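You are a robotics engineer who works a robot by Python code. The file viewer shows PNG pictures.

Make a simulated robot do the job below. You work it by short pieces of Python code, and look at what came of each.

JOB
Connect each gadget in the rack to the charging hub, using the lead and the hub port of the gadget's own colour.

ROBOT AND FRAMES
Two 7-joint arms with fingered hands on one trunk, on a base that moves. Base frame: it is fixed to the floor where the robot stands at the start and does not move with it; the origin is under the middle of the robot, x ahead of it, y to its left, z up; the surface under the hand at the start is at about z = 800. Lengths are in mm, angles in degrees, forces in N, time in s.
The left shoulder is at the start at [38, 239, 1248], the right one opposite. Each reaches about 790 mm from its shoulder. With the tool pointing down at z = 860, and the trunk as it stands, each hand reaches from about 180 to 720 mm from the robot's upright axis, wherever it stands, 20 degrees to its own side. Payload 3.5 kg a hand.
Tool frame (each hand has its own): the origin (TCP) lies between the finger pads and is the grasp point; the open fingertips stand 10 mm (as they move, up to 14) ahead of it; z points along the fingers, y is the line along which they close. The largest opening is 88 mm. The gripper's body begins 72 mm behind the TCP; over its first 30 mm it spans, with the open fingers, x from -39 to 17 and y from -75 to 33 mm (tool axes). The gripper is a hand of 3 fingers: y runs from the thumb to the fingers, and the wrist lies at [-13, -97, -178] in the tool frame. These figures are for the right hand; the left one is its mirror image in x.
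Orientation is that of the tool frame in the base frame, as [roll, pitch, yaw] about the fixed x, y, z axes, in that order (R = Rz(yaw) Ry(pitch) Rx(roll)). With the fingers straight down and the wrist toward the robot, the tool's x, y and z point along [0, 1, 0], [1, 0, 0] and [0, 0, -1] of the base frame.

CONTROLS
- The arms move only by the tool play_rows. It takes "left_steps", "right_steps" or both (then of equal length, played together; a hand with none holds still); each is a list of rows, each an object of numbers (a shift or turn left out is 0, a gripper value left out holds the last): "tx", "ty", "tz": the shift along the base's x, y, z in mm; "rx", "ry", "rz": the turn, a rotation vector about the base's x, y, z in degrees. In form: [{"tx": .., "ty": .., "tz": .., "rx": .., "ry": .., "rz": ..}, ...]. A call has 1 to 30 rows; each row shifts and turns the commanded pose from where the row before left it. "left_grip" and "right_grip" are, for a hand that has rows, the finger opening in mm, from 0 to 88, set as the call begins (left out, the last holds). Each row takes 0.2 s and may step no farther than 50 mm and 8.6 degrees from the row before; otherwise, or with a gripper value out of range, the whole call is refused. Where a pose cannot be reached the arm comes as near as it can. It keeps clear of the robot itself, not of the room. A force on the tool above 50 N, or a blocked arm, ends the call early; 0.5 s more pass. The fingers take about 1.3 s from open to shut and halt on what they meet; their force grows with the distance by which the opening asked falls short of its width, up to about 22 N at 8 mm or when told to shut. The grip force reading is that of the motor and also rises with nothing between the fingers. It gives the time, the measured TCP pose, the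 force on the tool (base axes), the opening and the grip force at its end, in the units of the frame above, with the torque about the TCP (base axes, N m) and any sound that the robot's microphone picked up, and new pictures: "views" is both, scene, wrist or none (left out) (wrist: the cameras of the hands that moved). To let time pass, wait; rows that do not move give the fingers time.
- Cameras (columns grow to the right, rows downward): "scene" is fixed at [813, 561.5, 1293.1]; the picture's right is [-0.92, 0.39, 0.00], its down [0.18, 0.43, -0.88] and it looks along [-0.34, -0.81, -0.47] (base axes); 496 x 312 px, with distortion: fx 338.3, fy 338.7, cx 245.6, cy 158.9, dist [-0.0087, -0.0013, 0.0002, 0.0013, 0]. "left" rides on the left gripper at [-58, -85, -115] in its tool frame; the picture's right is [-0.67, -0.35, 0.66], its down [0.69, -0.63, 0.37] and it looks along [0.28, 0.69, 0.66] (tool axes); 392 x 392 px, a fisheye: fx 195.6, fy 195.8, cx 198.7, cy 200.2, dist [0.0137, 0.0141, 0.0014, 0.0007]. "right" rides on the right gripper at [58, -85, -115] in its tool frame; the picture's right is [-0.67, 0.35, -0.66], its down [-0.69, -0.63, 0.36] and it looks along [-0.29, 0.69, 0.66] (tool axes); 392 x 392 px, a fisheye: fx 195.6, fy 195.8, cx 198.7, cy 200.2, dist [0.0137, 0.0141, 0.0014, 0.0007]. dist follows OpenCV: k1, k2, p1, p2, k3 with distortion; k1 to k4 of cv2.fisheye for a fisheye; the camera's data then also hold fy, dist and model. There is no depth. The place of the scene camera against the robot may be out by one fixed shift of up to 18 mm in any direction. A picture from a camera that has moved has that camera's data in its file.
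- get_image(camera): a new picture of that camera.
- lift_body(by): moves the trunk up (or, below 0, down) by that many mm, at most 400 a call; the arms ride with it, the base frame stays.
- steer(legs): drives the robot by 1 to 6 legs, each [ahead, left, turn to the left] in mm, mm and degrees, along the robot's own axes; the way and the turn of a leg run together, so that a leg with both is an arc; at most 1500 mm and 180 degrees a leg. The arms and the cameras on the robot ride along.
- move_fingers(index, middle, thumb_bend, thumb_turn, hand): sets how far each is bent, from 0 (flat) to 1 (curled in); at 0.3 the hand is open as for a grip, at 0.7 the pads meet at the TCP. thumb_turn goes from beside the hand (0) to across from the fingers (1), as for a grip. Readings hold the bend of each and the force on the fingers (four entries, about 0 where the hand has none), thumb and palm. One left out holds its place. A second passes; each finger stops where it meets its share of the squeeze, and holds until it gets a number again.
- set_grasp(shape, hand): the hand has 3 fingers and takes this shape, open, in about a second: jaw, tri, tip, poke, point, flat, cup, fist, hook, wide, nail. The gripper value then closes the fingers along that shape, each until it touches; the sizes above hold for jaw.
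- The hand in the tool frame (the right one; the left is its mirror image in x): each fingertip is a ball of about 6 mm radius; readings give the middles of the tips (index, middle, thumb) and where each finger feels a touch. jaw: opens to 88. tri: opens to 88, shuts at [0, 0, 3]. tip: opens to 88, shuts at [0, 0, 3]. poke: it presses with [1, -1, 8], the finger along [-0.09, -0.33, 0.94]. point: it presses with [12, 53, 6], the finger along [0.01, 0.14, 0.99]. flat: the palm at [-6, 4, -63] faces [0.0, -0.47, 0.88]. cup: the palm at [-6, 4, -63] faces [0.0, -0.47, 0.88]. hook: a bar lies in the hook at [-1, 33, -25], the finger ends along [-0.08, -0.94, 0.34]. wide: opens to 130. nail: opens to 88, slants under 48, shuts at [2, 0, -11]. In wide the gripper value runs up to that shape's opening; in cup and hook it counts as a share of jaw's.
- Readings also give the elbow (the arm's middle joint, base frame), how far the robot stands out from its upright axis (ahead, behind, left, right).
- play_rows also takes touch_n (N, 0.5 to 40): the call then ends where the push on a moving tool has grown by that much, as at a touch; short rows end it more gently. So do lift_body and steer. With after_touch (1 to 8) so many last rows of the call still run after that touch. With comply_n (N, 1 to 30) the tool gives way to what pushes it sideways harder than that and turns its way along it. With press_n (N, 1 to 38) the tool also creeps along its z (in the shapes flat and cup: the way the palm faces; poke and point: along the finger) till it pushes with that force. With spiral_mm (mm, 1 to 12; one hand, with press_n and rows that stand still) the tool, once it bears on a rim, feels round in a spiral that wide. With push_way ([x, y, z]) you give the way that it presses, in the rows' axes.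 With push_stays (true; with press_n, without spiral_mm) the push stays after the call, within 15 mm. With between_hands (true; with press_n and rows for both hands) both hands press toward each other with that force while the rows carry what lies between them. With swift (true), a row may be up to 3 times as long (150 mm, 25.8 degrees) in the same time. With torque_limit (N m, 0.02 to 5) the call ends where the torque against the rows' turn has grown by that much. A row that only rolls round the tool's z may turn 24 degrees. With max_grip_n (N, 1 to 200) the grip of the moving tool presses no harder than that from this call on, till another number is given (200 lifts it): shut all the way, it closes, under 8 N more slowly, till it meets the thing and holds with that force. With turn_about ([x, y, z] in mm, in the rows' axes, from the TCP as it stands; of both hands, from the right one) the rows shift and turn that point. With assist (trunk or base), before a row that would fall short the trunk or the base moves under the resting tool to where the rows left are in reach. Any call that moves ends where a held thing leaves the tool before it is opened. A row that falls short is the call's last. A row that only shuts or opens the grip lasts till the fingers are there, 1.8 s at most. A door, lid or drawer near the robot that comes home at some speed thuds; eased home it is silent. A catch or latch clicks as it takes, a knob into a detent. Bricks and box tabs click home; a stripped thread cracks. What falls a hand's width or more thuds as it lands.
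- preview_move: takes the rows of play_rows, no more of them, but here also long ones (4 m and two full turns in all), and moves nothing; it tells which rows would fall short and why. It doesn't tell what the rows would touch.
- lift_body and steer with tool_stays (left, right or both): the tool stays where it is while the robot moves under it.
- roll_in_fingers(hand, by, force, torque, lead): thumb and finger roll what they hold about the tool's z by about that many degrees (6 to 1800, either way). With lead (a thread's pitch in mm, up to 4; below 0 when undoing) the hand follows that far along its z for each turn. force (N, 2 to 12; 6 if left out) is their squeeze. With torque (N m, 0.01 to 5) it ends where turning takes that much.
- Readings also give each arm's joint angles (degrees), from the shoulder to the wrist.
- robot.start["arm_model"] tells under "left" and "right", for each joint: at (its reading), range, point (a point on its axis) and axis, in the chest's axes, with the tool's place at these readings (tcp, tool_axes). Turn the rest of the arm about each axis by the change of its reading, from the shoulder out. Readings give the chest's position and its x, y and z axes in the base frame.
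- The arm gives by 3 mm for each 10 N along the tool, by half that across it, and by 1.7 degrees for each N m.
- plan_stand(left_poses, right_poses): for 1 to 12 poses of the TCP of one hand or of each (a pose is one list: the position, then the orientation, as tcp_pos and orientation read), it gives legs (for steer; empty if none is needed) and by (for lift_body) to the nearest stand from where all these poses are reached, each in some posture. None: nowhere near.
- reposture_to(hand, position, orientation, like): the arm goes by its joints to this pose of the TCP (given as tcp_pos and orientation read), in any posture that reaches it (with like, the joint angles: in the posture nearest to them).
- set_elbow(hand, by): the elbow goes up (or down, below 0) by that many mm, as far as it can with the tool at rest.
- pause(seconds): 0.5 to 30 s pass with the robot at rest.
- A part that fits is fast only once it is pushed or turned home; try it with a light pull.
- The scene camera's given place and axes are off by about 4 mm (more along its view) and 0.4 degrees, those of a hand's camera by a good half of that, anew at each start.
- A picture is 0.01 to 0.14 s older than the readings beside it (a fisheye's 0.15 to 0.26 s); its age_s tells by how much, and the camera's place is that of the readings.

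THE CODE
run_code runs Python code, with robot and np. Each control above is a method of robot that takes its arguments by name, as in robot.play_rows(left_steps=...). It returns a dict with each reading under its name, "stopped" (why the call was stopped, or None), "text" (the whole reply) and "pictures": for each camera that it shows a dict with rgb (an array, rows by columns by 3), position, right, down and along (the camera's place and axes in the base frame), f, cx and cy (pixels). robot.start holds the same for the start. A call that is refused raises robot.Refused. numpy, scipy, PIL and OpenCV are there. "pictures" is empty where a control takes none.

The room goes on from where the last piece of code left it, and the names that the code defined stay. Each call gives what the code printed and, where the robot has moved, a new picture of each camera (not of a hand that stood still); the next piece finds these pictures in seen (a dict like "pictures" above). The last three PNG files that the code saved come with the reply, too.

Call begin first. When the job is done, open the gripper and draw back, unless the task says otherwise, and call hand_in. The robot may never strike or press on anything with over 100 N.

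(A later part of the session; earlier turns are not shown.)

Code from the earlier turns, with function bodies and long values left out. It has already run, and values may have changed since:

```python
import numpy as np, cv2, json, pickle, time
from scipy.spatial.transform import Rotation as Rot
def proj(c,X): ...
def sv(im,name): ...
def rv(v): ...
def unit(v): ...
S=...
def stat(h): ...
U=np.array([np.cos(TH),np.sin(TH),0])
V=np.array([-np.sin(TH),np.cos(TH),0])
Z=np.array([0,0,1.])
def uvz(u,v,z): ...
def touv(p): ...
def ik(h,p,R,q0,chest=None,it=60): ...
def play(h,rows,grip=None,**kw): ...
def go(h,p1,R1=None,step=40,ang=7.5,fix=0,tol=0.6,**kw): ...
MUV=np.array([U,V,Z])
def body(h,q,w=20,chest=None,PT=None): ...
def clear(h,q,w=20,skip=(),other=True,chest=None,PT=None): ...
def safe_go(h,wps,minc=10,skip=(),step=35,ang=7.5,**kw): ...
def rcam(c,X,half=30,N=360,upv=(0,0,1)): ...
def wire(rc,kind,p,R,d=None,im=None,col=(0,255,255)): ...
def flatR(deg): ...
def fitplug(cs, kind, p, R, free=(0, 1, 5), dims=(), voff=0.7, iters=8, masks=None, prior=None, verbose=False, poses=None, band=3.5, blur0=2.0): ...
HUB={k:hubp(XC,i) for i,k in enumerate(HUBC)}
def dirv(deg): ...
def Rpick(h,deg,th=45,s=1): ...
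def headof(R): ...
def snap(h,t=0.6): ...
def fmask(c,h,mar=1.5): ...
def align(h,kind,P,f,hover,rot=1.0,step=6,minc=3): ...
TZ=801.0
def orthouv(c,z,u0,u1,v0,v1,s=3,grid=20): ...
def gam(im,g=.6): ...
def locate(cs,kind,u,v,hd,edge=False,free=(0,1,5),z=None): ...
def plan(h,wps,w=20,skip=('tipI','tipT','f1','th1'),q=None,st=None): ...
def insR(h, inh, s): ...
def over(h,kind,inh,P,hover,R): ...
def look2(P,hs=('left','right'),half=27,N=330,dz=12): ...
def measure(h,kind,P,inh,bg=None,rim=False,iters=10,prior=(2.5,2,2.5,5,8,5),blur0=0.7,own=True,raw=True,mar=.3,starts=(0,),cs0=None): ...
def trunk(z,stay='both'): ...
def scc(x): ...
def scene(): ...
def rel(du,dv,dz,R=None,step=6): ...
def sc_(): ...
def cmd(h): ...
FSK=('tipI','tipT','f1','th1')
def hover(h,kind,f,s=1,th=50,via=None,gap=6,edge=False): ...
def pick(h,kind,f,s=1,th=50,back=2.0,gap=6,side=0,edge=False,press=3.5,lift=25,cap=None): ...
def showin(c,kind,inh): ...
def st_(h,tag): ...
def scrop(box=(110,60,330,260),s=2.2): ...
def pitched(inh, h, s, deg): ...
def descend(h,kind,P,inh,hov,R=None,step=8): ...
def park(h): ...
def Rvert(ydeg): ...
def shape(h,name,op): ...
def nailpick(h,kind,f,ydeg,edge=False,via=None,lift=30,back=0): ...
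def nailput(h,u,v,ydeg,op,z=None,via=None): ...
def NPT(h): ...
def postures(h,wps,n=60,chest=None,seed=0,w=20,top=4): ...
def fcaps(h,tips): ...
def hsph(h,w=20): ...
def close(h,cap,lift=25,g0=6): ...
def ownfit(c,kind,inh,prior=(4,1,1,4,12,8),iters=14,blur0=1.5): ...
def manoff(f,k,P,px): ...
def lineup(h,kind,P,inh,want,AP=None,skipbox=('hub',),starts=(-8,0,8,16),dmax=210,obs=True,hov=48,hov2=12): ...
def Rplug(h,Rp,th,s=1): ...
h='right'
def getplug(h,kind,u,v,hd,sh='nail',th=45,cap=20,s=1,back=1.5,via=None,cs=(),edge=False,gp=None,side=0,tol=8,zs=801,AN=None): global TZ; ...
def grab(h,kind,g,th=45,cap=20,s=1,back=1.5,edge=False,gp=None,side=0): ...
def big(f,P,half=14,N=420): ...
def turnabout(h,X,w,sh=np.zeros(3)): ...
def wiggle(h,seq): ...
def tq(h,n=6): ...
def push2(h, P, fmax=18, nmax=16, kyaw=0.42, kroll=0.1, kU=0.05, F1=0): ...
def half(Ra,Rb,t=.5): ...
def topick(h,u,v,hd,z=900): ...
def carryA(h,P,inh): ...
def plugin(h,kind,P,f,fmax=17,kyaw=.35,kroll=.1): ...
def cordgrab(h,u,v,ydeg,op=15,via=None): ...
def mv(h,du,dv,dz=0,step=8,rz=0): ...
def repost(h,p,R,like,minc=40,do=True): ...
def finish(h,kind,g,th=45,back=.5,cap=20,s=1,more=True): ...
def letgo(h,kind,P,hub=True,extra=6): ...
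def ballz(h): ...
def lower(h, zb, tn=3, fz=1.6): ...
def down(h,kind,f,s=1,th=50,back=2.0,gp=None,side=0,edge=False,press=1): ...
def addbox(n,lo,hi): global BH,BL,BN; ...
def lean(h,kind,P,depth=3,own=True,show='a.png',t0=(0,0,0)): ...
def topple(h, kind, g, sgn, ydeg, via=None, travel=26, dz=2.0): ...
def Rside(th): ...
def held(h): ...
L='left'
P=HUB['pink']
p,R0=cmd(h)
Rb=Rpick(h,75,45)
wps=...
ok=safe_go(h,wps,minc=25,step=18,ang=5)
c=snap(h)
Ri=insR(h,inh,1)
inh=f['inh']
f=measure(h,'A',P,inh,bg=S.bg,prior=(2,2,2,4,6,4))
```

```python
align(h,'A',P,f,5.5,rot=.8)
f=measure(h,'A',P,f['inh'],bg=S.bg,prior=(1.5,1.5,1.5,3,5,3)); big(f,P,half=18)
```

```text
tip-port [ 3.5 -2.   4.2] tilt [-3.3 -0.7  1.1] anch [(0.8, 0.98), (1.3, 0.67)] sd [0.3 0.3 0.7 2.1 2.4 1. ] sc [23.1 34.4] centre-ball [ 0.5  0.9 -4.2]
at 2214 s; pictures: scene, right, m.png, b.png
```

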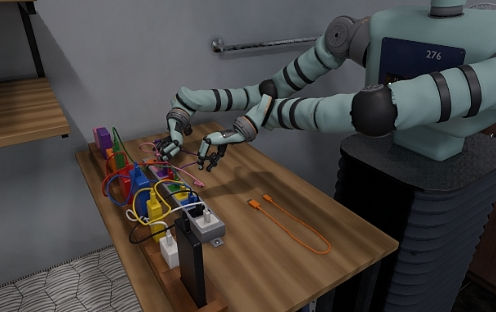

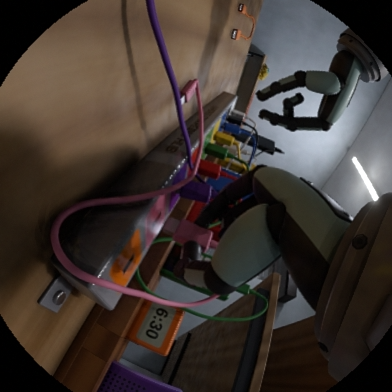

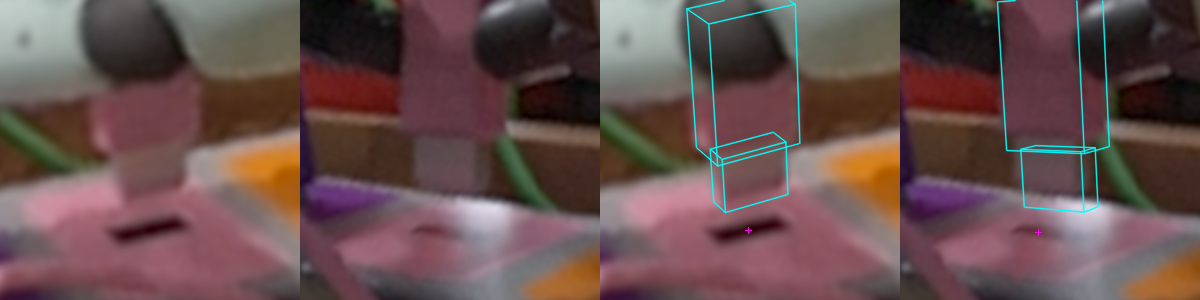

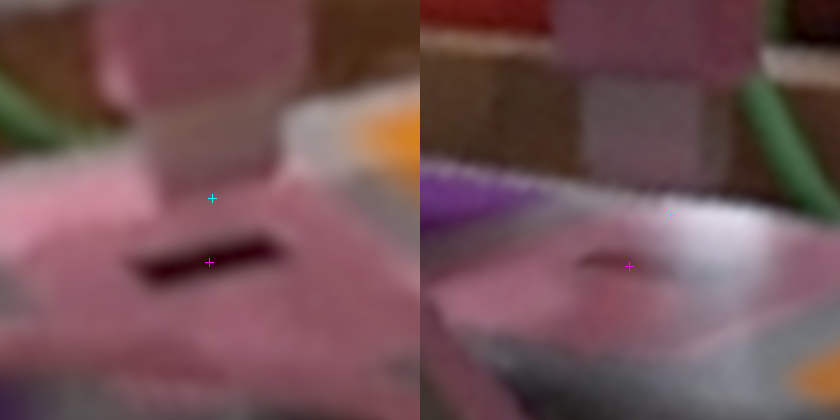

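```python
f['e']=np.array([-0.4,-0.5,6.6])
ok=plugin(h,'A',P,f,kyaw=.2,kroll=.2,fmax=14); print(ok, S.r.get('right_touch'))
sv(look2(P),'a.png')
```

```text
1.5:-1(-1,-0)g10,w24 0.5:-2(-0,-0)g10,w24 -0.5:-2(-1,-0)g11,w24 -1.5:-0(-1,-0)g11,w24 -2.5:0(-2,0)g11,w23 -3.5:1(-1,2)g10,w25 -4.5:2(-1,-1)g18,w25 -5.5:2(-0,1)g20,w24 -6.5:4(-1,-1)g21,w24 -7.5:5(-1,1)g21,w24
1:5(-1,1)T0,w24 2:6(0,2)T30,w24 3:8(0,2)T-10,w23 4:8(0,-0)T10,w23 5:7(0,-1)T50,w23 6:8(-1,-2)T60,w23 heard: snap 7:8(-1,-1)T30,w23
True [[3.6, 6.6, -7.8], None, [1.0, -10.8, -8.8]]
at 2229 s; pictures: scene, right, a.png
```

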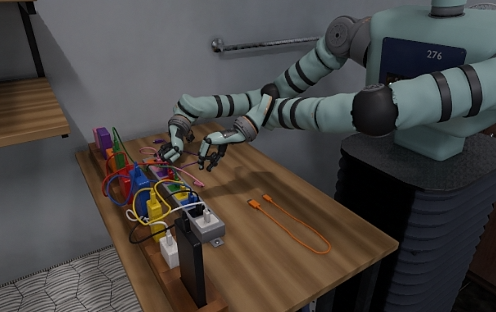

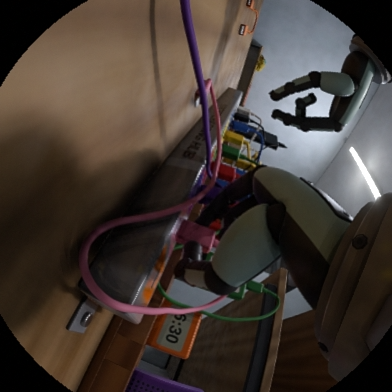

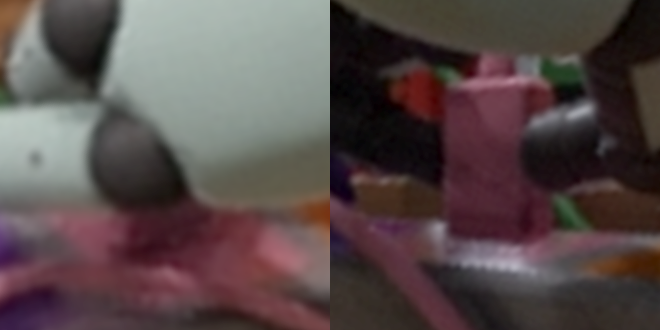

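```python
letgo(h,'A',P,extra=5)
mv(h,-20,0,70,step=10); trunk(1225)
p,R0=cmd(h); Rb=Rpick(h,75,35)
wps=[(uvz(590,-340,975),half(R0,Rb)),(uvz(580,-290,950),Rb),(uvz(610,-290,915),Rpick(h,70,10))]
plan(h,wps); print(safe_go(h,wps,minc=25)); c0=snap(h)
sv(gam(orthouv(c0,804,500,700,-420,-160,s=4)),'b.png')
```

```text
unload 5.7 4.0 0.9 2.3 -0.4 -2.8
  open gap 33.6 ff 1.7 0.0 Fz 0.4 ballz [45.8, 44.0] 
True
trunk None [70.3, 12.4, 1227.5]
[ 10  58  -7 106  80 -42 -11] 0.0 (69.2, 'fore1.00', 'bar') el [ 170. -491. 1070.]
[ 13  48  -6 107  70 -66  66] 0.5 (72.1, 'fore1.00', 'bar') el [ 188. -455. 1029.]
[ 26  44 -20 102  53 -89  81] 0.0 (102.0, 'f2', 'redG') el [ 253. -426. 1033.]
every row is in reach
True
at 2252 s; pictures: scene, right, left, a.png, b.png
```

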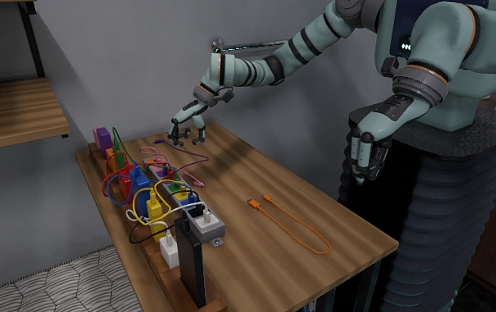

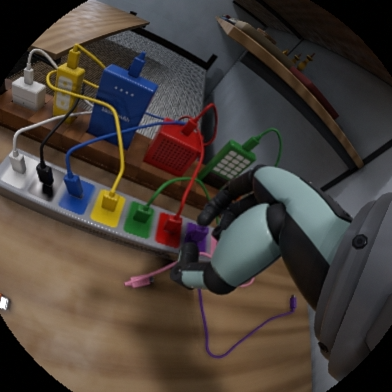

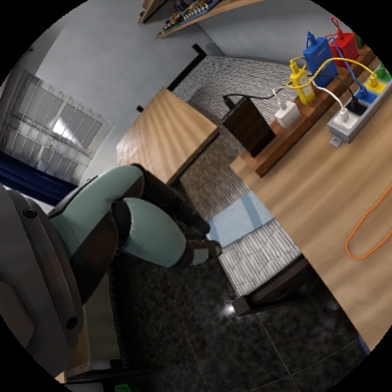

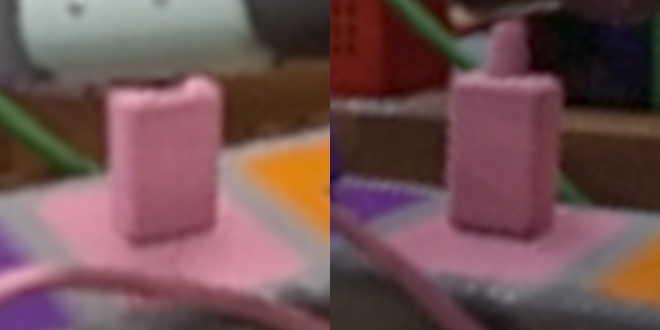

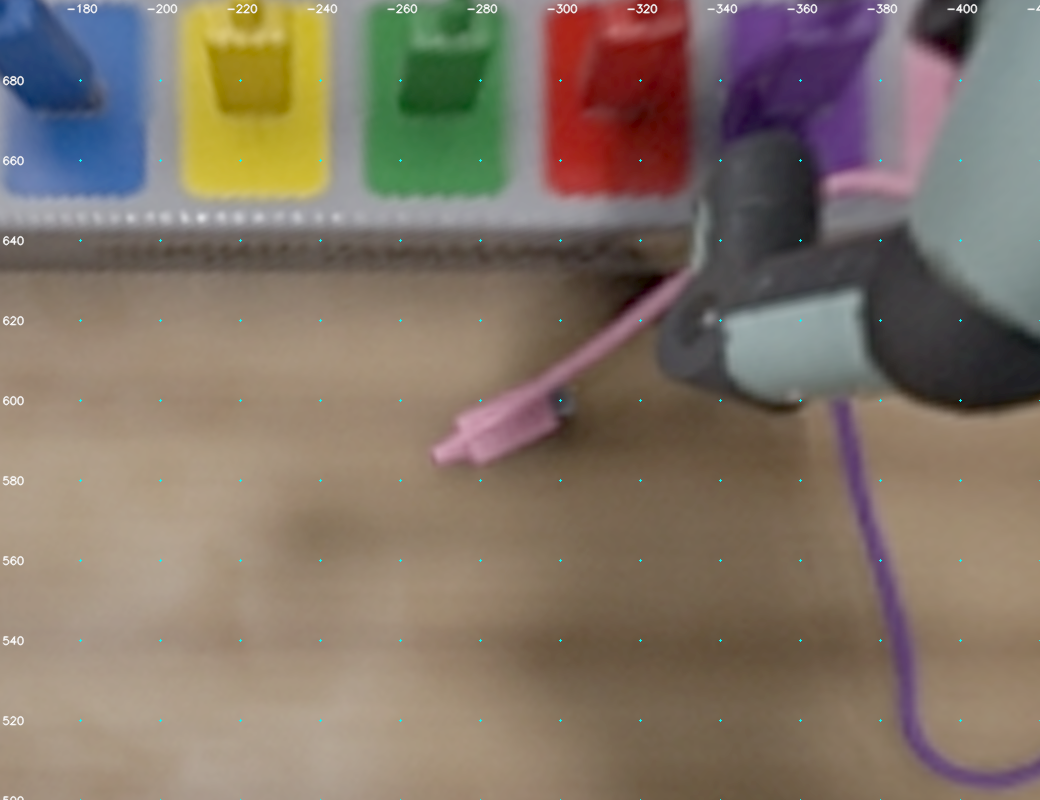

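```python
shape(h,'tip',22); NP=NPT(h)
print(safe_go(h,[(uvz(615,-300,875),Rvert(20))],minc=15)); c1=snap(h)
best=None
for pit in (0,20):
    R0=flatR(-68)@rv([0,pit,0])
    g=fitplug([c0,c1],'C',uvz(591,-286,805+pit*.2),R0,free=range(6),iters=16,prior=[8,8,8,30,30,30],masks=[fmask(c,h) for c in (c0,c1)])
    print(touv(g['p']).round(1),headof(g['R']).round(1),(MUV@g['R']).round(2)[2],g['sc'],round(g['step'],2))
sv(gam(g['im']),'p.png'); sv(gam(rcam(c1,uvz(595,-290,810),50,600)['rgb']),'a.png')
```

```text
True
[ 593.5 -286.6  808.9] -69.8 [0.41 0.21 0.89] [14.5 25. ] 0.59
[ 593.2 -286.7  809.8] -69.8 [0.39 0.16 0.91] [14.4 24.8] 0.29
at 2258 s; pictures: scene, right, p.png, a.png
```

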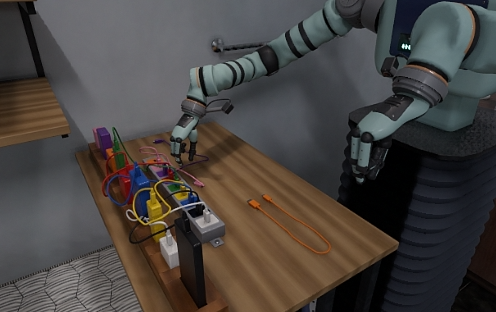

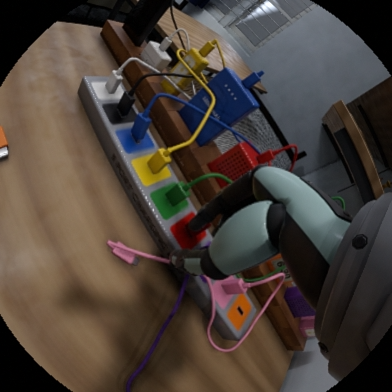

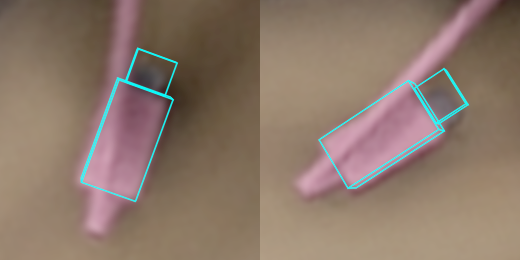

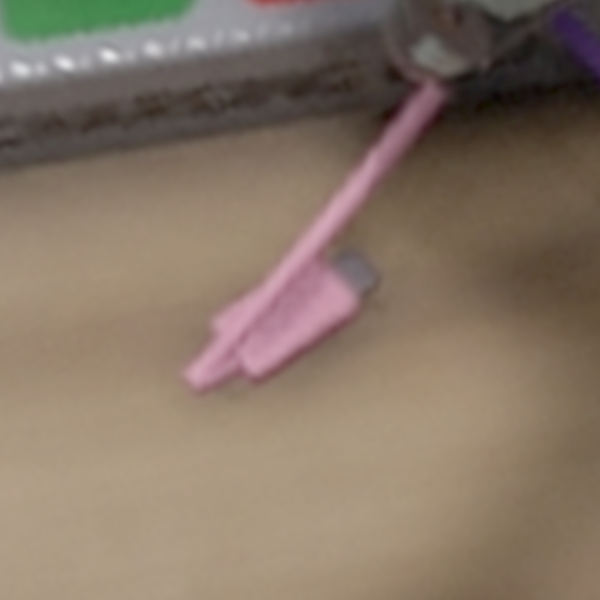

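```python
R=Rvert(20); play(h,[{'tx':0}]*3,grip=19)
b=uvz(593,-287,TZ+30); tgt=b-R@NP
plan(h,[(tgt,R),(tgt-Z*23,R)])
assert safe_go(h,[(tgt+Z*15,R),(tgt,R)],minc=0,skip=FSK,step=12)
c=snap(h,.5); e=tgt-c['tp2']; play(h,[dict(tx=e[0],ty=e[1])])
play(h,[dict(tz=-4)]*2); lower(h,6.5); st_(h,'down')
if ballz(h)<9:
    play(h,[{'tx':0}]*6,grip=0,max_grip_n=6); st_(h,'closed')
    mv(h,-10,0,10,step=3); st_(h,'lift')
c=snap(h); sv(gam(rcam(c,c['tp2'],35,500)['rgb']),'a.png')
```

```text
[ 25  47 -28  91  63 -61  25] 0.0 (21.3, 'f2', 'hub') el [ 242. -439. 1037.]
[ 24  45 -29  87  61 -57  22] 0.0 (0.9, 'f2', 'hub') el [ 240. -432. 1029.]
every row is in reach
  down gap 32.5 ff 0.1 0.0 Fz -0.2 ballz [5.6, 6.6] 
  closed gap 20.9 ff 6.3 6.3 Fz 0.0 ballz [5.6, 6.7] 
  lift gap 20.9 ff 6.3 6.3 Fz 0.0 ballz [16.4, 17.5]
at 2269 s; pictures: scene, right, a.png
```

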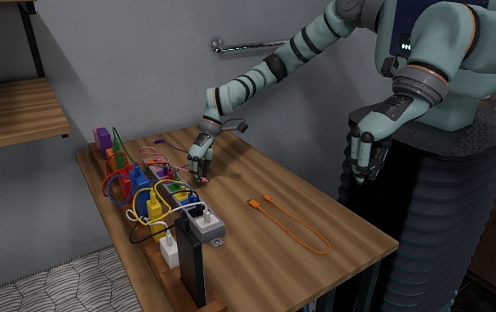

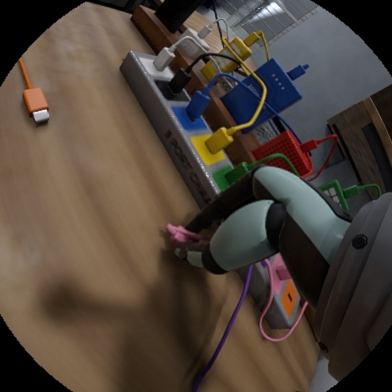

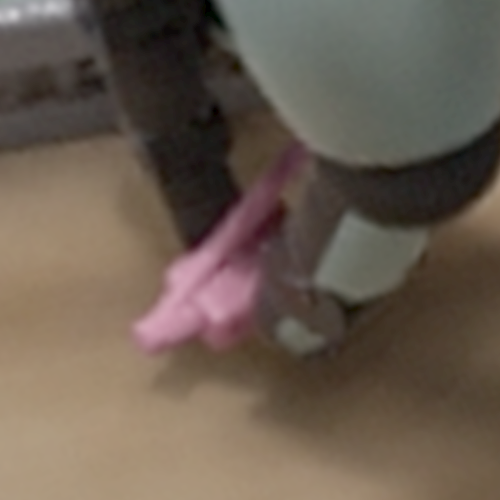

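```python
R=Rvert(5)
wps=[(uvz(540,-230,835)-Rvert(15)@NP,Rvert(15)),(uvz(445,-215,825)-R@NP,R)]
plan(h,wps)
if safe_go(h,wps,minc=10,step=10,ang=5):
    st_(h,'there'); play(h,[dict(tz=-4)]*3); lower(h,6.5); st_(h,'put')
    play(h,[{'tx':0}]*5,grip=24); mv(h,0,0,24,step=5); mv(h,20,-10,60,step=15)
    print(safe_go(h,[(uvz(540,-290,930),Rpick(h,80,15))],minc=20))
c0=snap(h); sv(gam(orthouv(c0,804,400,660,-380,-100,s=3.5)),'a.png')
```

```text
[ 18  43 -29 107  49 -72  46] 0.0 (29.1, 'f2', 'hub') el [ 212. -428. 1010.]
[  2  40 -29 124  34 -83  64] 0.0 (45.2, 'f2', 'table') el [ 130. -420.  984.]
every row is in reach
  there gap 19.2 ff 6.2 6.4 Fz -0.1 ballz [23.9, 26.1] 
  put gap 21.3 ff 6.5 6.6 Fz 0.6 ballz [4.5, 6.0] 
True
at 2282 s; pictures: scene, right, a.png
```

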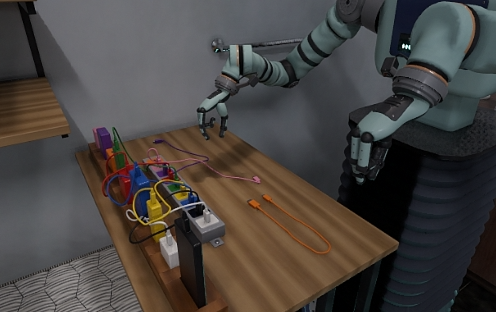

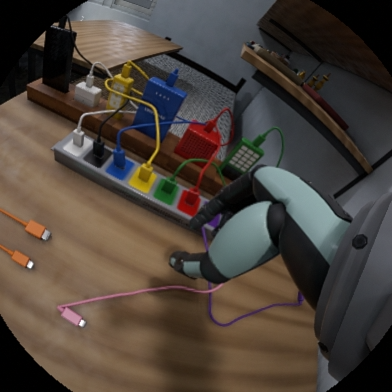

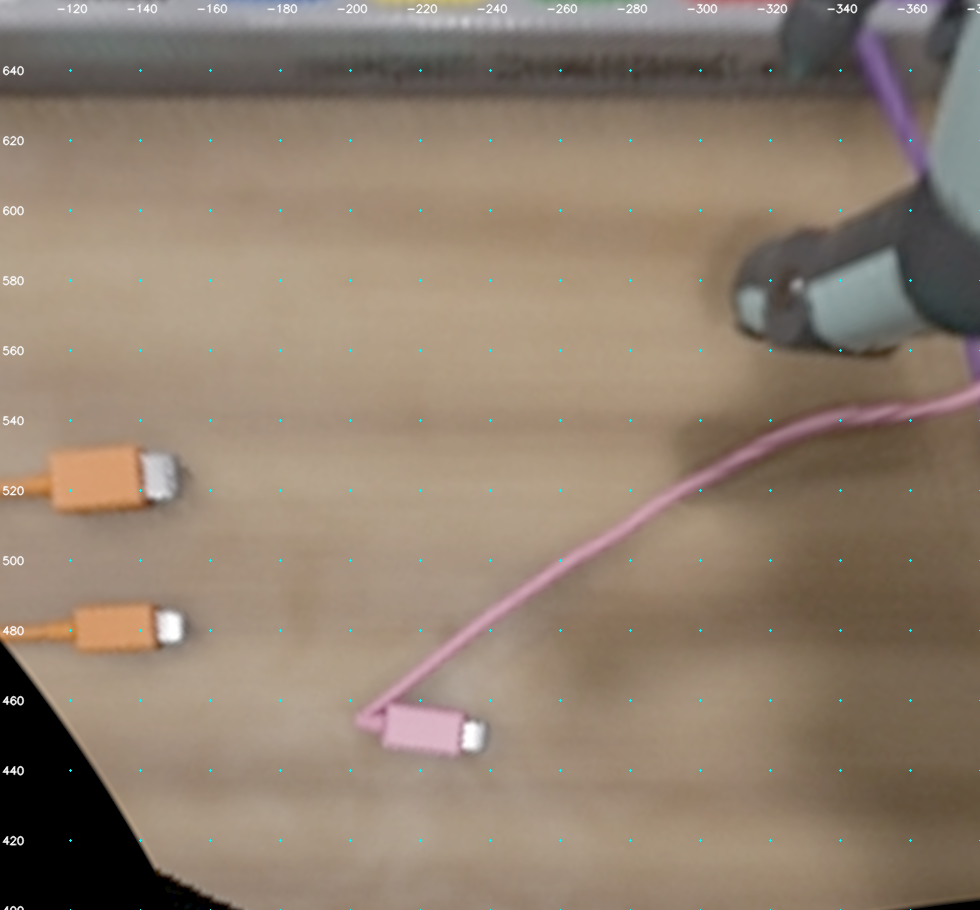

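```python
g=locate([c0],'C',451,-221,-97); cR=c0
print(safe_go(h,[(uvz(580,-420,1000),Rpick(h,60,45))],minc=25))
trunk(1150); stat(h); print(clear(h,S.r[h+'_joint angles'],20))
shape(L,'nail',22); NL=NPT(L); R=Rvert(-7)
via=[(uvz(500,-20,980),Rvert(-10)),(uvz(470,-215,885),R)]
R2=Rvert(-115); R3=Rpick(L,-35,50)
plan(L,via+[(g['p']+Z*3-R@NL,R),(uvz(500,-200,830)-Rvert(-60)@NL,Rvert(-60)),(uvz(560,-185,807)-R2@NL,R2),(uvz(560,-185,850)-R2@NL,R2),(uvz(560,-185,850)-R3@NL,R3),(uvz(560,-185,807)-R3@NL,R3)])
```

```text
plug [ 452.1 -221.3  804. ] head -97.5 sd [0.6 0.6 0.4] sc [22.] off 0.3 step 0.28
True
trunk None [92.4, 14.9, 1149.0]
right p [ 640.4 -313.4 1001.1] o [179.6 -45.1  70. ] F [-0.1  0.2 -0.5] w 26.3 g 0.0 q [  8  56  24 111  88 -77  75] el [ 251 -455  982] stop None
(71.5, 'fore0.50', 'bar')
[  88   34  -69  121   90 -118  131] 0.0 (198.6, 'f2', 'blackP') el [ 450.  293. 1139.]
[  90   -7  -78   79   75 -111  132] 0.0 (105.0, 'f2', 'table') el [ 410.   94. 1085.]
[  82  -12  -88   71   64 -100  132] 0.0 (15.7, 'f2', 'table') el [ 387.   83. 1041.]
[ 88   7 -90  78  67 -50  58] 0.1 (18.6, 'f2', 'table') el [ 438.  163. 1087.]
[ 86 -17 -65   6 133 -79 -67] 14.2 (15.7, 'f2', 'table') el [ 377.   54. 1067.]
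[ 89 -12 -65  15 134 -82 -59] 5.7 (37.2, 'f2', 'table') el [ 394.   69. 1084.]
[  44  -19  -53   69   -7 -101  168] 13.9 (42.9, 'fore0.75', 'table') el [286.  98. 921.]
[ 41 -19 -53  63 -13 -93 168] 18.4 (5.6, 'f2', 'table') el [277. 100. 914.]
left hand would fall short: row 16 (row 16: the arm is stretched; short by 5.0 mm and 4.0 degrees; another posture of the arm reaches the last pose; with assist the robot looks for a place from which the rows are in reach)
at 2290 s; pictures: scene, right, left
```

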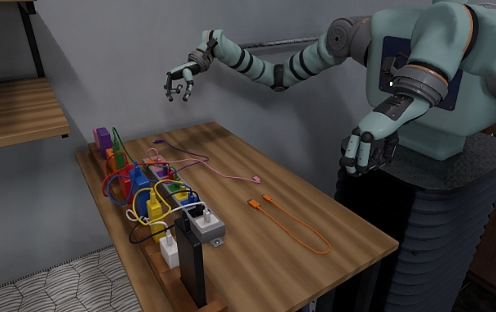

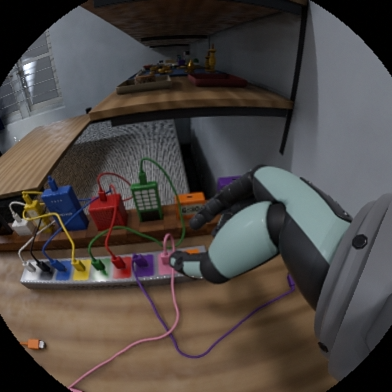

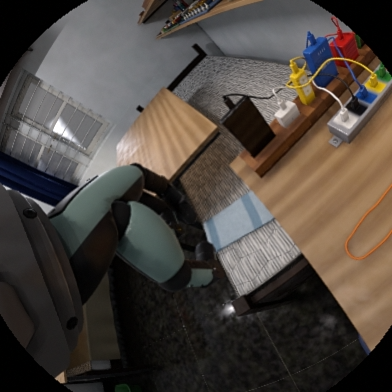

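```python
R3=Rpick(L,-30,50)
plan(L,via+[(g['p']+Z*3-R@NL,R),(uvz(480,-190,850)-Rvert(-40)@NL,Rvert(-40)),(uvz(572,-55,840)-R2@NL,R2),(uvz(572,-55,807)-R2@NL,R2),(uvz(572,-55,850)-R2@NL,R2),(uvz(560,-55,870)-Rpick(L,-100,25)@NL,Rpick(L,-100,25)),(uvz(572,-55,850)-R3@NL,R3),(uvz(572,-55,807)-R3@NL,R3)])
# hand-over search: plug frame Rp (a,w,n); left holds the sides leaning to the tip, right takes the faces from behind
shape(h,'nail',20); NP=NPT(h)
def Lhold(Rp,th=50): return Rplug(L,Rp@rv([0,0,180]),th)
def Rtake(Rp,sg,th=45): return Rplug(h,Rp@rv([90*sg,0,0]),th)
out=[]
qL0=np.array([45,-5,-50,75,0,-80,140.]); qR0=np.array([15,45,-15,105,60,-60,70.])
X=uvz(540,-90,960)
for hd in (80,100,120):
  for roll in (-90,-60,-30,0,30,60,90):
    for sg in (1,-1):
        Rp=flatR(hd)@rv([roll,0,0]); RL=Lhold(Rp); RR=Rtake(Rp,sg)
        pL=X+Rp[:,0]*5-RL@NL; pR=X-Rp[:,0]*3-RR@NP
        qL,eL=ik(L,pL,RL,qL0,it=50); qR,eR=ik(h,pR,RR,qR0,it=50)
        if eL<1 and eR<1:
            n1,C1,r1=body(L,qL,12,PT=(pL,RL)); n2,C2,r2=body(h,qR,16,PT=(pR,RR))
            k1=[i for i,x in enumerate(n1) if x not in FSK]; k2=[i for i,x in enumerate(n2) if x not in FSK]
            D=np.linalg.norm(C1[k1][:,None]-C2[k2][None],axis=2)-r1[k1][:,None]-r2[k2][None]; i,j=np.unravel_index(D.argmin(),D.shape)
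            print(hd,roll,sg,np.round(qL).astype(int),np.round(qR).astype(int),round(D.min(),1),n1[k1[i]],n2[k2[j]],clear(L,qL,12,other=False,PT=(pL,RL)),clear(h,qR,16,other=False,PT=(pR,RR)))
```

```text
[  88   34  -69  121   90 -118  131] 0.0 (198.6, 'f2', 'blackP') el [ 450.  293. 1139.]
[  90   -7  -78   79   75 -111  132] 0.0 (105.0, 'f2', 'table') el [ 410.   94. 1085.]
[  82  -12  -88   71   64 -100  132] 0.0 (15.7, 'f2', 'table') el [ 387.   83. 1041.]
[ 87   7 -86  88  61 -74  93] 0.0 (24.3, 'f2', 'table') el [ 436.  163. 1081.]
[ 80  20 -75  59 134 -74 -52] 0.4 (48.7, 'f2', 'table') el [ 443.  238. 1070.]
[ 77  17 -75  54 133 -73 -56] 0.4 (15.7, 'f2', 'table') el [ 436.  227. 1051.]
[ 81  21 -75  60 135 -75 -51] 0.0 (37.2, 'f2', 'table') el [ 444.  240. 1076.]
[ 75  35 -79 105  51 -63 116] 0.4 (54.6, 'f2', 'hub') el [ 429.  323. 1067.]
[  35   -4  -51   91   -3 -110  168] 0.0 (45.2, 'fore0.75', 'table') el [278. 180. 882.]
[  31   -5  -51   84  -11 -101  168] 0.0 (5.6, 'f2', 'table') el [262. 178. 875.]
every row is in reach
80 -60 1 [ 50  33 -70 105 -64 -40 154] [ 41  44 -24 119  92 -97 121] 37.8 f2 th2 (70.6, 'wrist', 'table') (120.6, 'fore1.00', 'table')
80 -60 -1 [ 50  33 -70 105 -64 -40 154] [ 29  15 -16  67 -55 114 -42] 38.4 th2 f2 (70.6, 'wrist', 'table') (-34.1, 'wrist', 'table')
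80 -30 1 [ 51  34 -61 114   2 -42 117] [  51   46  -31  102  124 -103  128] 37.8 f2 th2 (133.3, 'fore0.25', 'table') (113.5, 'f2', 'hub')
80 -30 -1 [ 51  34 -61 114   2 -42 117] [ 15  12 -14  87 -35  77  -8] 38.4 th2 f2 (133.3, 'fore0.25', 'table') (-30.5, 'wrist', 'table')
80 0 1 [ 51  26 -45 112  54 -67 101] [  58   45  -41   82  154 -113  134] 37.8 f2 th2 (137.3, 'f1', 'hub') (104.2, 'f3', 'hub')
80 0 -1 [ 51  26 -45 112  54 -67 101] [  4  12 -16 106 -21  36  20] 38.4 th2 f2 (137.3, 'f1', 'hub') (4.3, 'fore0.25', 'table')
80 30 -1 [  51   12  -28   99   85 -103  110] [  2  18 -20 123  -5  -9  45] 38.4 th2 f2 (121.1, 'f2', 'hub') (56.4, 'fore0.25', 'table')
80 60 -1 [  58    2  -16   78  110 -134  132] [ 11  25 -21 133  21 -55  73] 38.4 th2 f2 (110.7, 'f2', 'hub') (86.9, 'fore0.75', 'table')
80 90 -1 [  68   -1  -12   51  138 -154  155] [ 27  35 -20 132  57 -87 103] 38.4 th2 f2 (66.1, 'wrist', 'blackP') (77.9, 'fore1.00', 'table')
100 -90 1 [ 56  25 -85  93 -69 -81 156] [ 32  44 -21 122  79 -72  77] 37.8 f2 th2 (10.0, 'wrist', 'table') (106.4, 'fore1.00', 'table')
100 -60 1 [ 50  26 -75 108 -43 -70 141] [ 47  47 -28 109 108 -93  96] 37.8 f2 th2 (70.6, 'wrist', 'table') (121.2, 'f2', 'hub')
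100 -60 -1 [ 50  26 -75 108 -43 -70 141] [ 41  18 -28  51 -63 142 -52] 38.4 th2 f2 (70.6, 'wrist', 'table') (-34.1, 'wrist', 'table')
100 -30 1 [ 44  22 -60 117  -4 -72 126] [  60   45  -40   89  138 -111  110] 37.8 f2 th2 (105.7, 'fore0.50', 'table') (109.7, 'f2', 'hub')
100 -30 -1 [ 44  22 -60 117  -4 -72 126] [ 26  25 -28  76 -27  92  -7] 38.4 th2 f2 (105.7, 'fore0.50', 'table') (-30.5, 'wrist', 'table')
100 0 -1 [ 40  11 -41 117  34 -90 118] [ 18  36 -32  99   1  50  14] 38.4 th2 f2 (99.6, 'fore0.75', 'table') (10.0, 'wrist', 'table')
100 30 -1 [  42   -1  -23  108   65 -116  127] [ 16  44 -31 116  32   9  26] 38.4 th2 f2 (65.9, 'fore1.00', 'table') (71.6, 'fore0.50', 'table')
100 60 -1 [  48   -8   -8   93   94 -139  149] [ 18  40 -20 125  56 -38  48] 38.4 th2 f2 (74.5, 'fore1.00', 'table') (95.8, 'fore0.75', 'table')
100 90 -1 [  54   -6   -3   75  121 -147  168] [ 32  44 -21 122  79 -72  77] 38.4 th2 f2 (96.8, 'fore1.00', 'table') (106.4, 'fore1.00', 'table')
120 -90 1 [ 53  17 -84  92 -55 -97 141] [ 39  48 -26 110 106 -70  48] 37.8 f2 th2 (10.0, 'wrist', 'table') (131.9, 'fore1.00', 'table')
120 -60 1 [ 46  13 -73 103 -37 -95 138] [ 55  46 -35  97 124 -98  75] 37.8 f2 th2 (63.3, 'fore0.50', 'table') (120.4, 'f2', 'hub')
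120 -30 1 [ 39   7 -59 112 -13 -96 133] [  70   41  -50   76  150 -123   96] 37.8 f2 th2 (66.1, 'fore0.75', 'table') (108.1, 'f2', 'hub')
120 -30 -1 [ 39   7 -59 112 -13 -96 133] [ 39  27 -41  62 -30 114  -7] 38.4 th2 f2 (66.1, 'fore0.75', 'table') (-30.5, 'wrist', 'table')
120 0 -1 [  34   -3  -42  115   13 -105  130] [ 36  46 -52  87   2  72  17] 38.4 th2 f2 (54.1, 'fore1.00', 'table') (10.0, 'wrist', 'table')
120 30 -1 [  33  -16  -23  112   39 -121  135] [ 46  63 -65 105  32  42  30] 38.4 th2 f2 (57.4, 'fore1.00', 'table') (76.5, 'wrist', 'table')
120 60 -1 [  39  -19   -7  104   71 -138  156] [ 27  47 -23 112 108 -40   4] 38.4 th2 f2 (63.1, 'fore1.00', 'table') (110.4, 'fore0.75', 'table')
120 90 -1 [  46    8  -21   93  104 -108  168] [ 39  48 -26 110 106 -70  48] 38.4 th2 f2 (105.9, 'fore1.00', 'table') (131.9, 'fore1.00', 'table')
at 2294 s; pictures: scene, right
```

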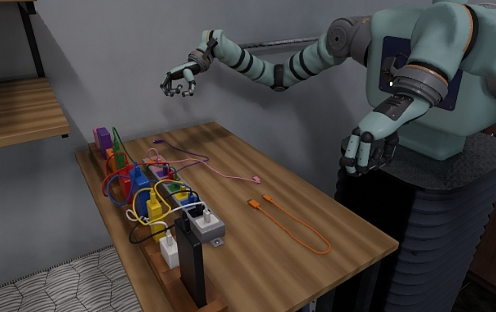

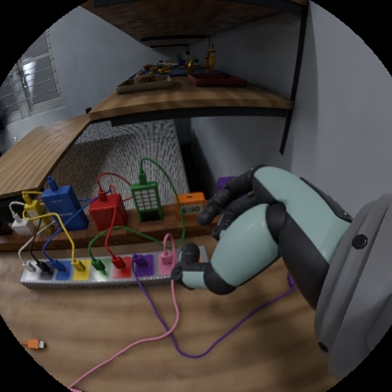

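```python
assert safe_go(L,via,minc=20); c0=snap(L)
g=locate([c0,cR],'C',452,-221,-97.5); sv(gam(g['im']),'p.png')
assert np.linalg.norm(touv(g['p'])[:2]-[452,-221])<3
print(nailpick(L,'C',g,g['hd']+90,lift=30))
wps=[(uvz(480,-190,850)-Rvert(-45)@NL,Rvert(-45)),(uvz(540,-120,855)-Rvert(-90)@NL,Rvert(-90)),(uvz(572,-55,828)-R2@NL,R2)]
if held(L) and safe_go(L,wps,minc=10,step=10,ang=5):
    st_(L,'there'); play(L,[dict(tz=-4)]*3); lower(L,6.0); st_(L,'put')
    play(L,[{'tx':0}]*5,grip=22); mv(L,0,0,18,step=5); mv(L,0,0,45,step=15)
c0=snap(L); sv(gam(orthouv(c0,804,500,660,-160,20,s=4)),'a.png')
```

```text
plug [ 452.3 -221.   804. ] head -98.0 sd [0.5 0.5 0.3] sc [18.3 22. ] off 0.7 step 0.13
  down gap 33.8 ff 0.0 0.0 Fz 2.7 ballz [6.9, 8.6] 
  closed gap 21.7 ff 6.9 7.7 Fz 2.6 ballz [8.7, 7.8] 
  lifted gap 21.7 ff 6.3 6.6 Fz 0.6 ballz [38.6, 37.7] 
True
  there gap 20.2 ff 6.3 6.2 Fz 0.1 ballz [24.6, 24.0] 
  put gap 20.1 ff 6.6 6.9 Fz 0.1 ballz [9.4, 10.0]
at 2322 s; pictures: scene, left, p.png, a.png
```

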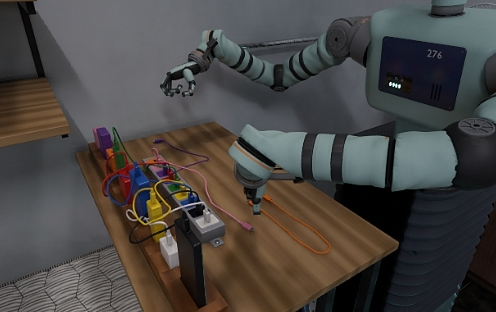

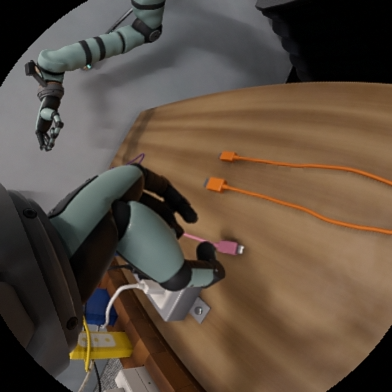

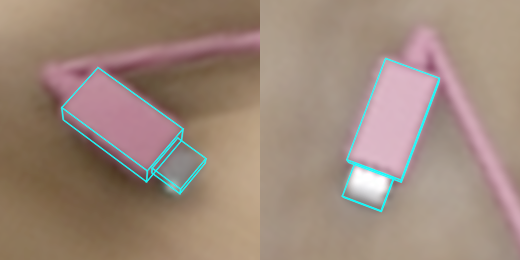

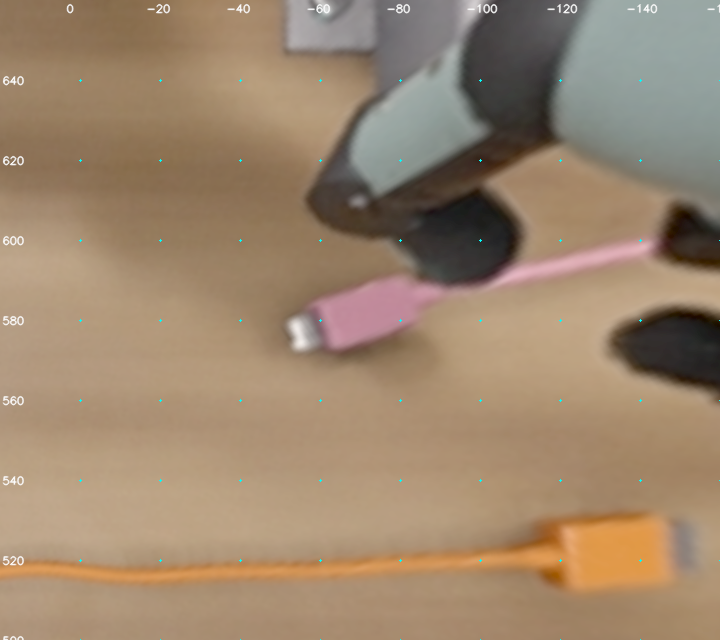

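```python
trunk(1200); NL=NPT(L); R3=Rpick(L,-75,50); b=uvz(582,-72,805)
wps=[(uvz(570,-60,885),Rpick(L,-130,20)),(b+Z*75+dirv(105)*15+R3[:,1]*25-R3@NL,R3)]
plan(L,wps+[(b+Z*2-R3@NL,R3)])
assert safe_go(L,wps,minc=15); c1=snap(L)
assert safe_go(L,[(b+Z*48+dirv(105)*22+R3[:,1]*34-R3@NL,R3)],minc=3,skip=FSK,step=20); c2=snap(L)
g=locate([c0,c1,c2],'C',582,-72,105); sv(gam(g['im']),'p.png')
```

```text
trunk None [79.1, 11.5, 1200.7]
[  91   31 -105   85   83  -20   56] 0.5 (76.1, 'f2', 'hub') el [ 438.  279. 1199.]
[ 45  24 -60  92  16 -54 131] 0.4 (67.1, 'f2', 'hub') el [338. 310. 993.]
[ 39  17 -62  81   1 -45 134] 0.0 (5.6, 'f2', 'table') el [311. 278. 962.]
every row is in reach
plug [581.6 -70.8 804. ] head 108.0 sd [0.3 0.3 0.2] sc [15.1 16.6 19.5] off 0.7 step 0.05
at 2330 s; pictures: scene, left, p.png
```

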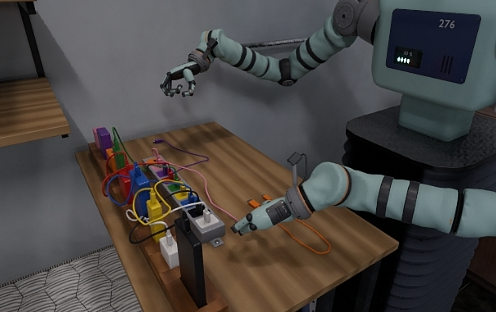

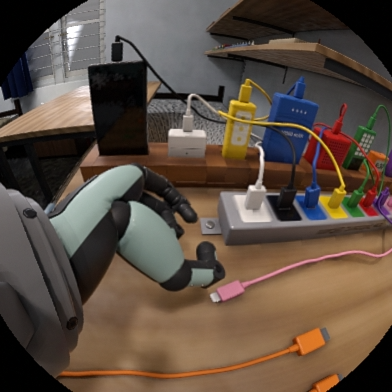

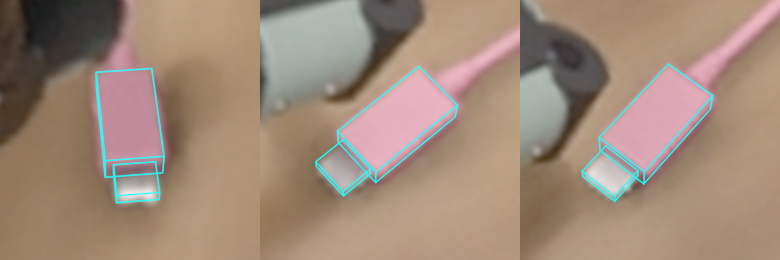

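```python
g2=dict(g); g2['hd']=g['hd']-180
inL=down(L,'C',g2,s=1,th=50,back=5.0,gp=10); assert inL is not None
print(close(L,12,g0=6))
c=snap(L); tips=c['tips'][L]; inL=(inL[0]+[0,(tips[0][1]+tips[2][1])/2,0],inL[1]); inL=ownfit(c,'C',inL)
print(inL[0].round(1),inL[1].round(2),tips[[0,2]]); sv(showin(c,'C',inL),'p.png')
```

```text
down gap 35.3 ff 3.0 0.1 Fz 2.1 ballz [5.4, 6.6] 
  closed gap 21.2 ff 4.4 3.1 Fz 0.5 ballz [5.0, 5.4] 
  tight gap 21.8 ff 5.3 5.2 Fz -0.7 ballz [28.9, 29.2] 
True
in-hand change [ 0.2  0.6 -0.3] [-2.7 -0.7 -3.9] [23.1]
[-3.4 -3.1 -5.8] [[ 0.63  0.08 -0.77]
 [ 0.07 -1.   -0.05]
 [-0.77 -0.02 -0.63]] [[ -1.5   8.4 -10.1]
 [ -1.1 -13.4 -11. ]]
at 2342 s; pictures: scene, left, p.png
```

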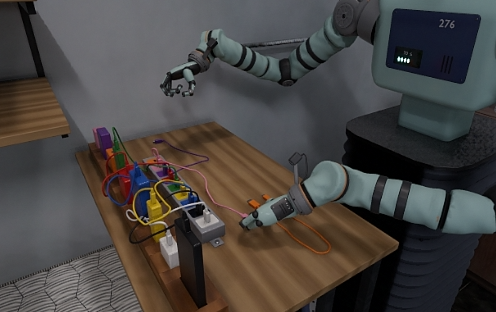

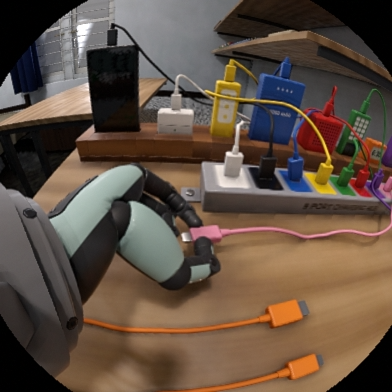

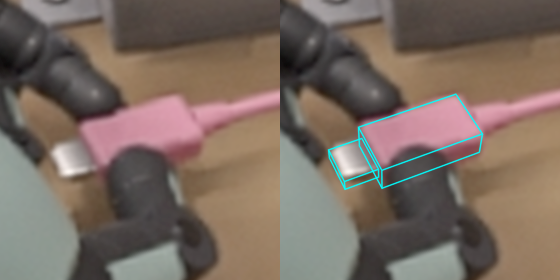

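```python
play(L,[{'tx':0}]*4,grip=0,max_grip_n=20); st_(L,'tight')
Rp=flatR(95)@rv([-55,0,0]); X=uvz(540,-110,960)
RL=Rp@inL[1].T; pL=X-RL@inL[0]; p,R0=cmd(L)
wl=[(p+Z*70-U*20,R0),(pL,RL)]; plan(L,wl)
assert safe_go(L,wl,minc=15,step=12,ang=4); print(held(L))
c=snap(L); inL=ownfit(c,'C',inL); Rp=c['tR2']@inL[1]; X=c['tp2']+c['tR2']@inL[0]
RR=Rtake(Rp,1); pR=X-Rp[:,0]*3.5-RR@NP
wr=[(pR-RR[:,2]*110,RR),(pR-RR[:,2]*40,RR)]; plan(h,wr+[(pR,RR)])
play(h,[{'tx':0}]*3,grip=20)
assert safe_go(h,wr,minc=10,skip=FSK,step=15); cR=snap(h); cL=snap(L,0)
g=fitplug([cL,cR],'C',X,Rp,free=range(6),masks=[fmask(cL,L,.3),fmask(cR,L,.3)],voff=[.7,1.2],iters=14,prior=(3,3,3,6,8,8),band=2.5,blur0=2)
print(((g['p']-X)@Rp).round(1),Rot.from_matrix(Rp.T@g['R']).as_rotvec(degrees=True).round(1),g['off'].round(1),g['sc']); sv(gam(g['im'],.8),'p.png')
```

```text
tight gap 22.4 ff 8.2 8.4 Fz -0.4 ballz [29.8, 29.2] 
[ 38  19 -55 102  15 -69 132] 0.0 (47.9, 'f2', 'hub') el [308. 292. 964.]
[ 38  18 -68  96 -55 -54 147] 0.0 (84.0, 'wrist', 'table') el [304. 287. 960.]
every row is in reach
True
in-hand change [-0.9 -0.8  0.6] [ 5.1  0.2 -3.5] [31.4]
[  48   48  -22   84  123 -106   90] 0.0 (82.0, 'fore1.00', 'bar') el [ 336. -421. 1077.]
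[  42   44  -24   95  114 -100   94] 0.0 (31.7, 'tipT', 'o:tipI') el [ 320. -413. 1044.]
[ 39  41 -26  99 109 -97  97] 0.0 (3.9, 'tipT', 'o:tipT') el [ 312. -404. 1026.]
every row is in reach
[0.8 2.  2.1] [ 2.4  1.6 -2. ] [[-0.3 -0.1]
 [-1.1  0.5]] [30.4 27.2]
at 2354 s; pictures: scene, right, left, p.png
```

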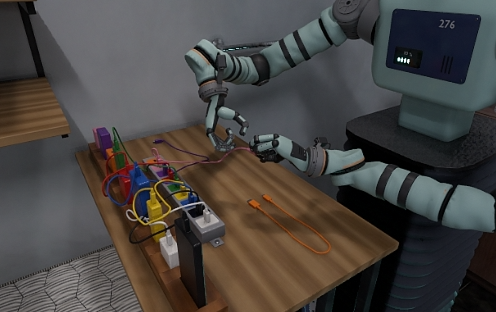

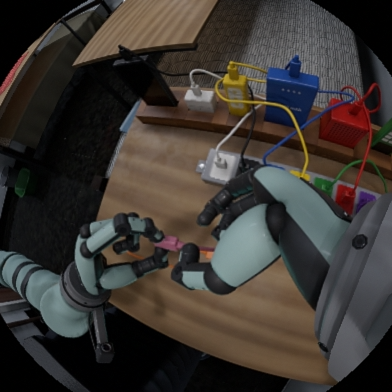

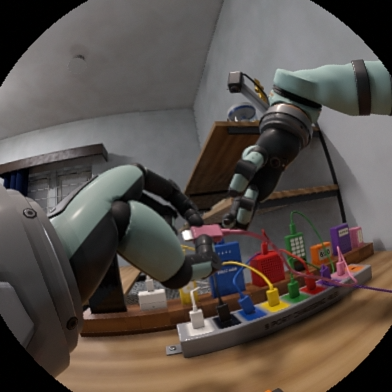

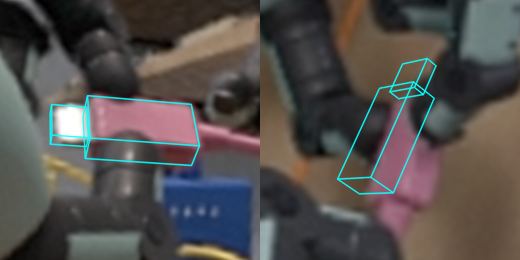

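```python
def ovl(c,X,Rp,half=45,N=520,dR=np.zeros(3),dL=np.zeros(3)):
    rc=rcam(c,X,half,N); rc['rgb']=gam(rc['rgb'],.7); im=wire(rc,'C',X+dL,Rp).copy()
    for k,d in (('left',dL),('right',dR)):
        p,R=c['poses'][k]
        for i in (0,2):
            q=p+R@c['tips'][k][i]+d; uv=proj(rc,q); r=6*rc['f']/((q-rc['position'])@rc['along'])
            cv2.circle(im,(int(uv[0]),int(uv[1])),int(r),(255,255,0) if k=='left' else (0,255,0),1,cv2.LINE_AA)
    return im
sv(np.hstack([ovl(cL,X,Rp),ovl(cR,X,Rp)]),'a.png')
```

```text
at 2354 s; pictures: a.png
```

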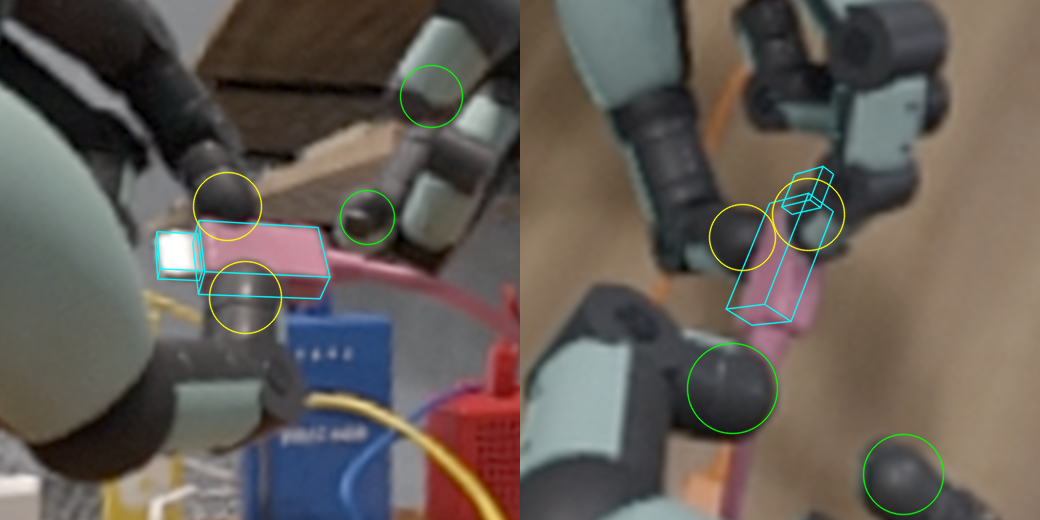

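```python
rc=rcam(cR,X,45,520); sh=(rc['right']*17+rc['down']*11)*90/520; print((sh@Rp).round(1))
g=fitplug([cL,cR],'C',X+sh,Rp,free=range(6),masks=[fmask(cL,L,.3),fmask(cR,L,.3)],voff=[.8,.5],iters=14,prior=(2,2,2,6,8,8),band=2.5,blur0=1)
print(((g['p']-X)@Rp).round(1),Rot.from_matrix(Rp.T@g['R']).as_rotvec(degrees=True).round(1),g['off'].round(1),g['sc']); sv(gam(g['im'],.8),'p.png')
```

```text
[-0.6 -1.5 -3.1]
[ 0.1 -1.1 -1.2] [ 0.1 -4.9  4.7] [[ 0.7  0. ]
 [ 0.  -0.3]] [28.9 28.3]
at 2354 s; pictures: p.png
```

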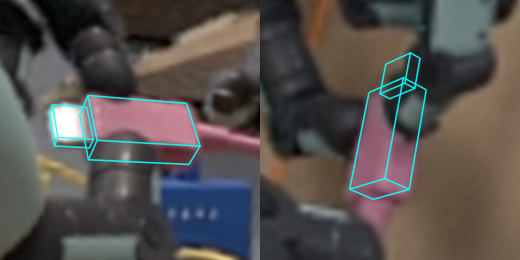

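```python
Rp=g['R']; X=g['p']+Rp@np.array([0,-.4,-.7]); RR=Rtake(Rp,1); pR=X-Rp[:,0]*3.5-RR@NP
p,R0=cmd(h); e=p-cR['tp2']
go(h,pR+e-RR[:,2]*15,RR,step=8,ang=3); r=go(h,pR+e,RR,step=2.5); print(r[h+'_finger forces'],r[L+'_finger forces'])
cR=snap(h); cL=snap(L,0)
sv(np.hstack([ovl(cL,X,Rp,32),ovl(cR,X,Rp,32)]),'a.png')
p,R0=cR['poses'][h]; print([((p+R0@cR['tips'][h][i]-X)@Rp).round(1) for i in (0,2)])
```

```text
[0.0, 1.8, 0.1, 0.0, 0.0, 0.1] [10.9, 0.1, 0.0, 0.0, 12.7, 0.0]
[array([ -1.9,   1.2, -17.4]), array([-4. ,  0.4, 15.8])]
at 2358 s; pictures: scene, right, a.png
```

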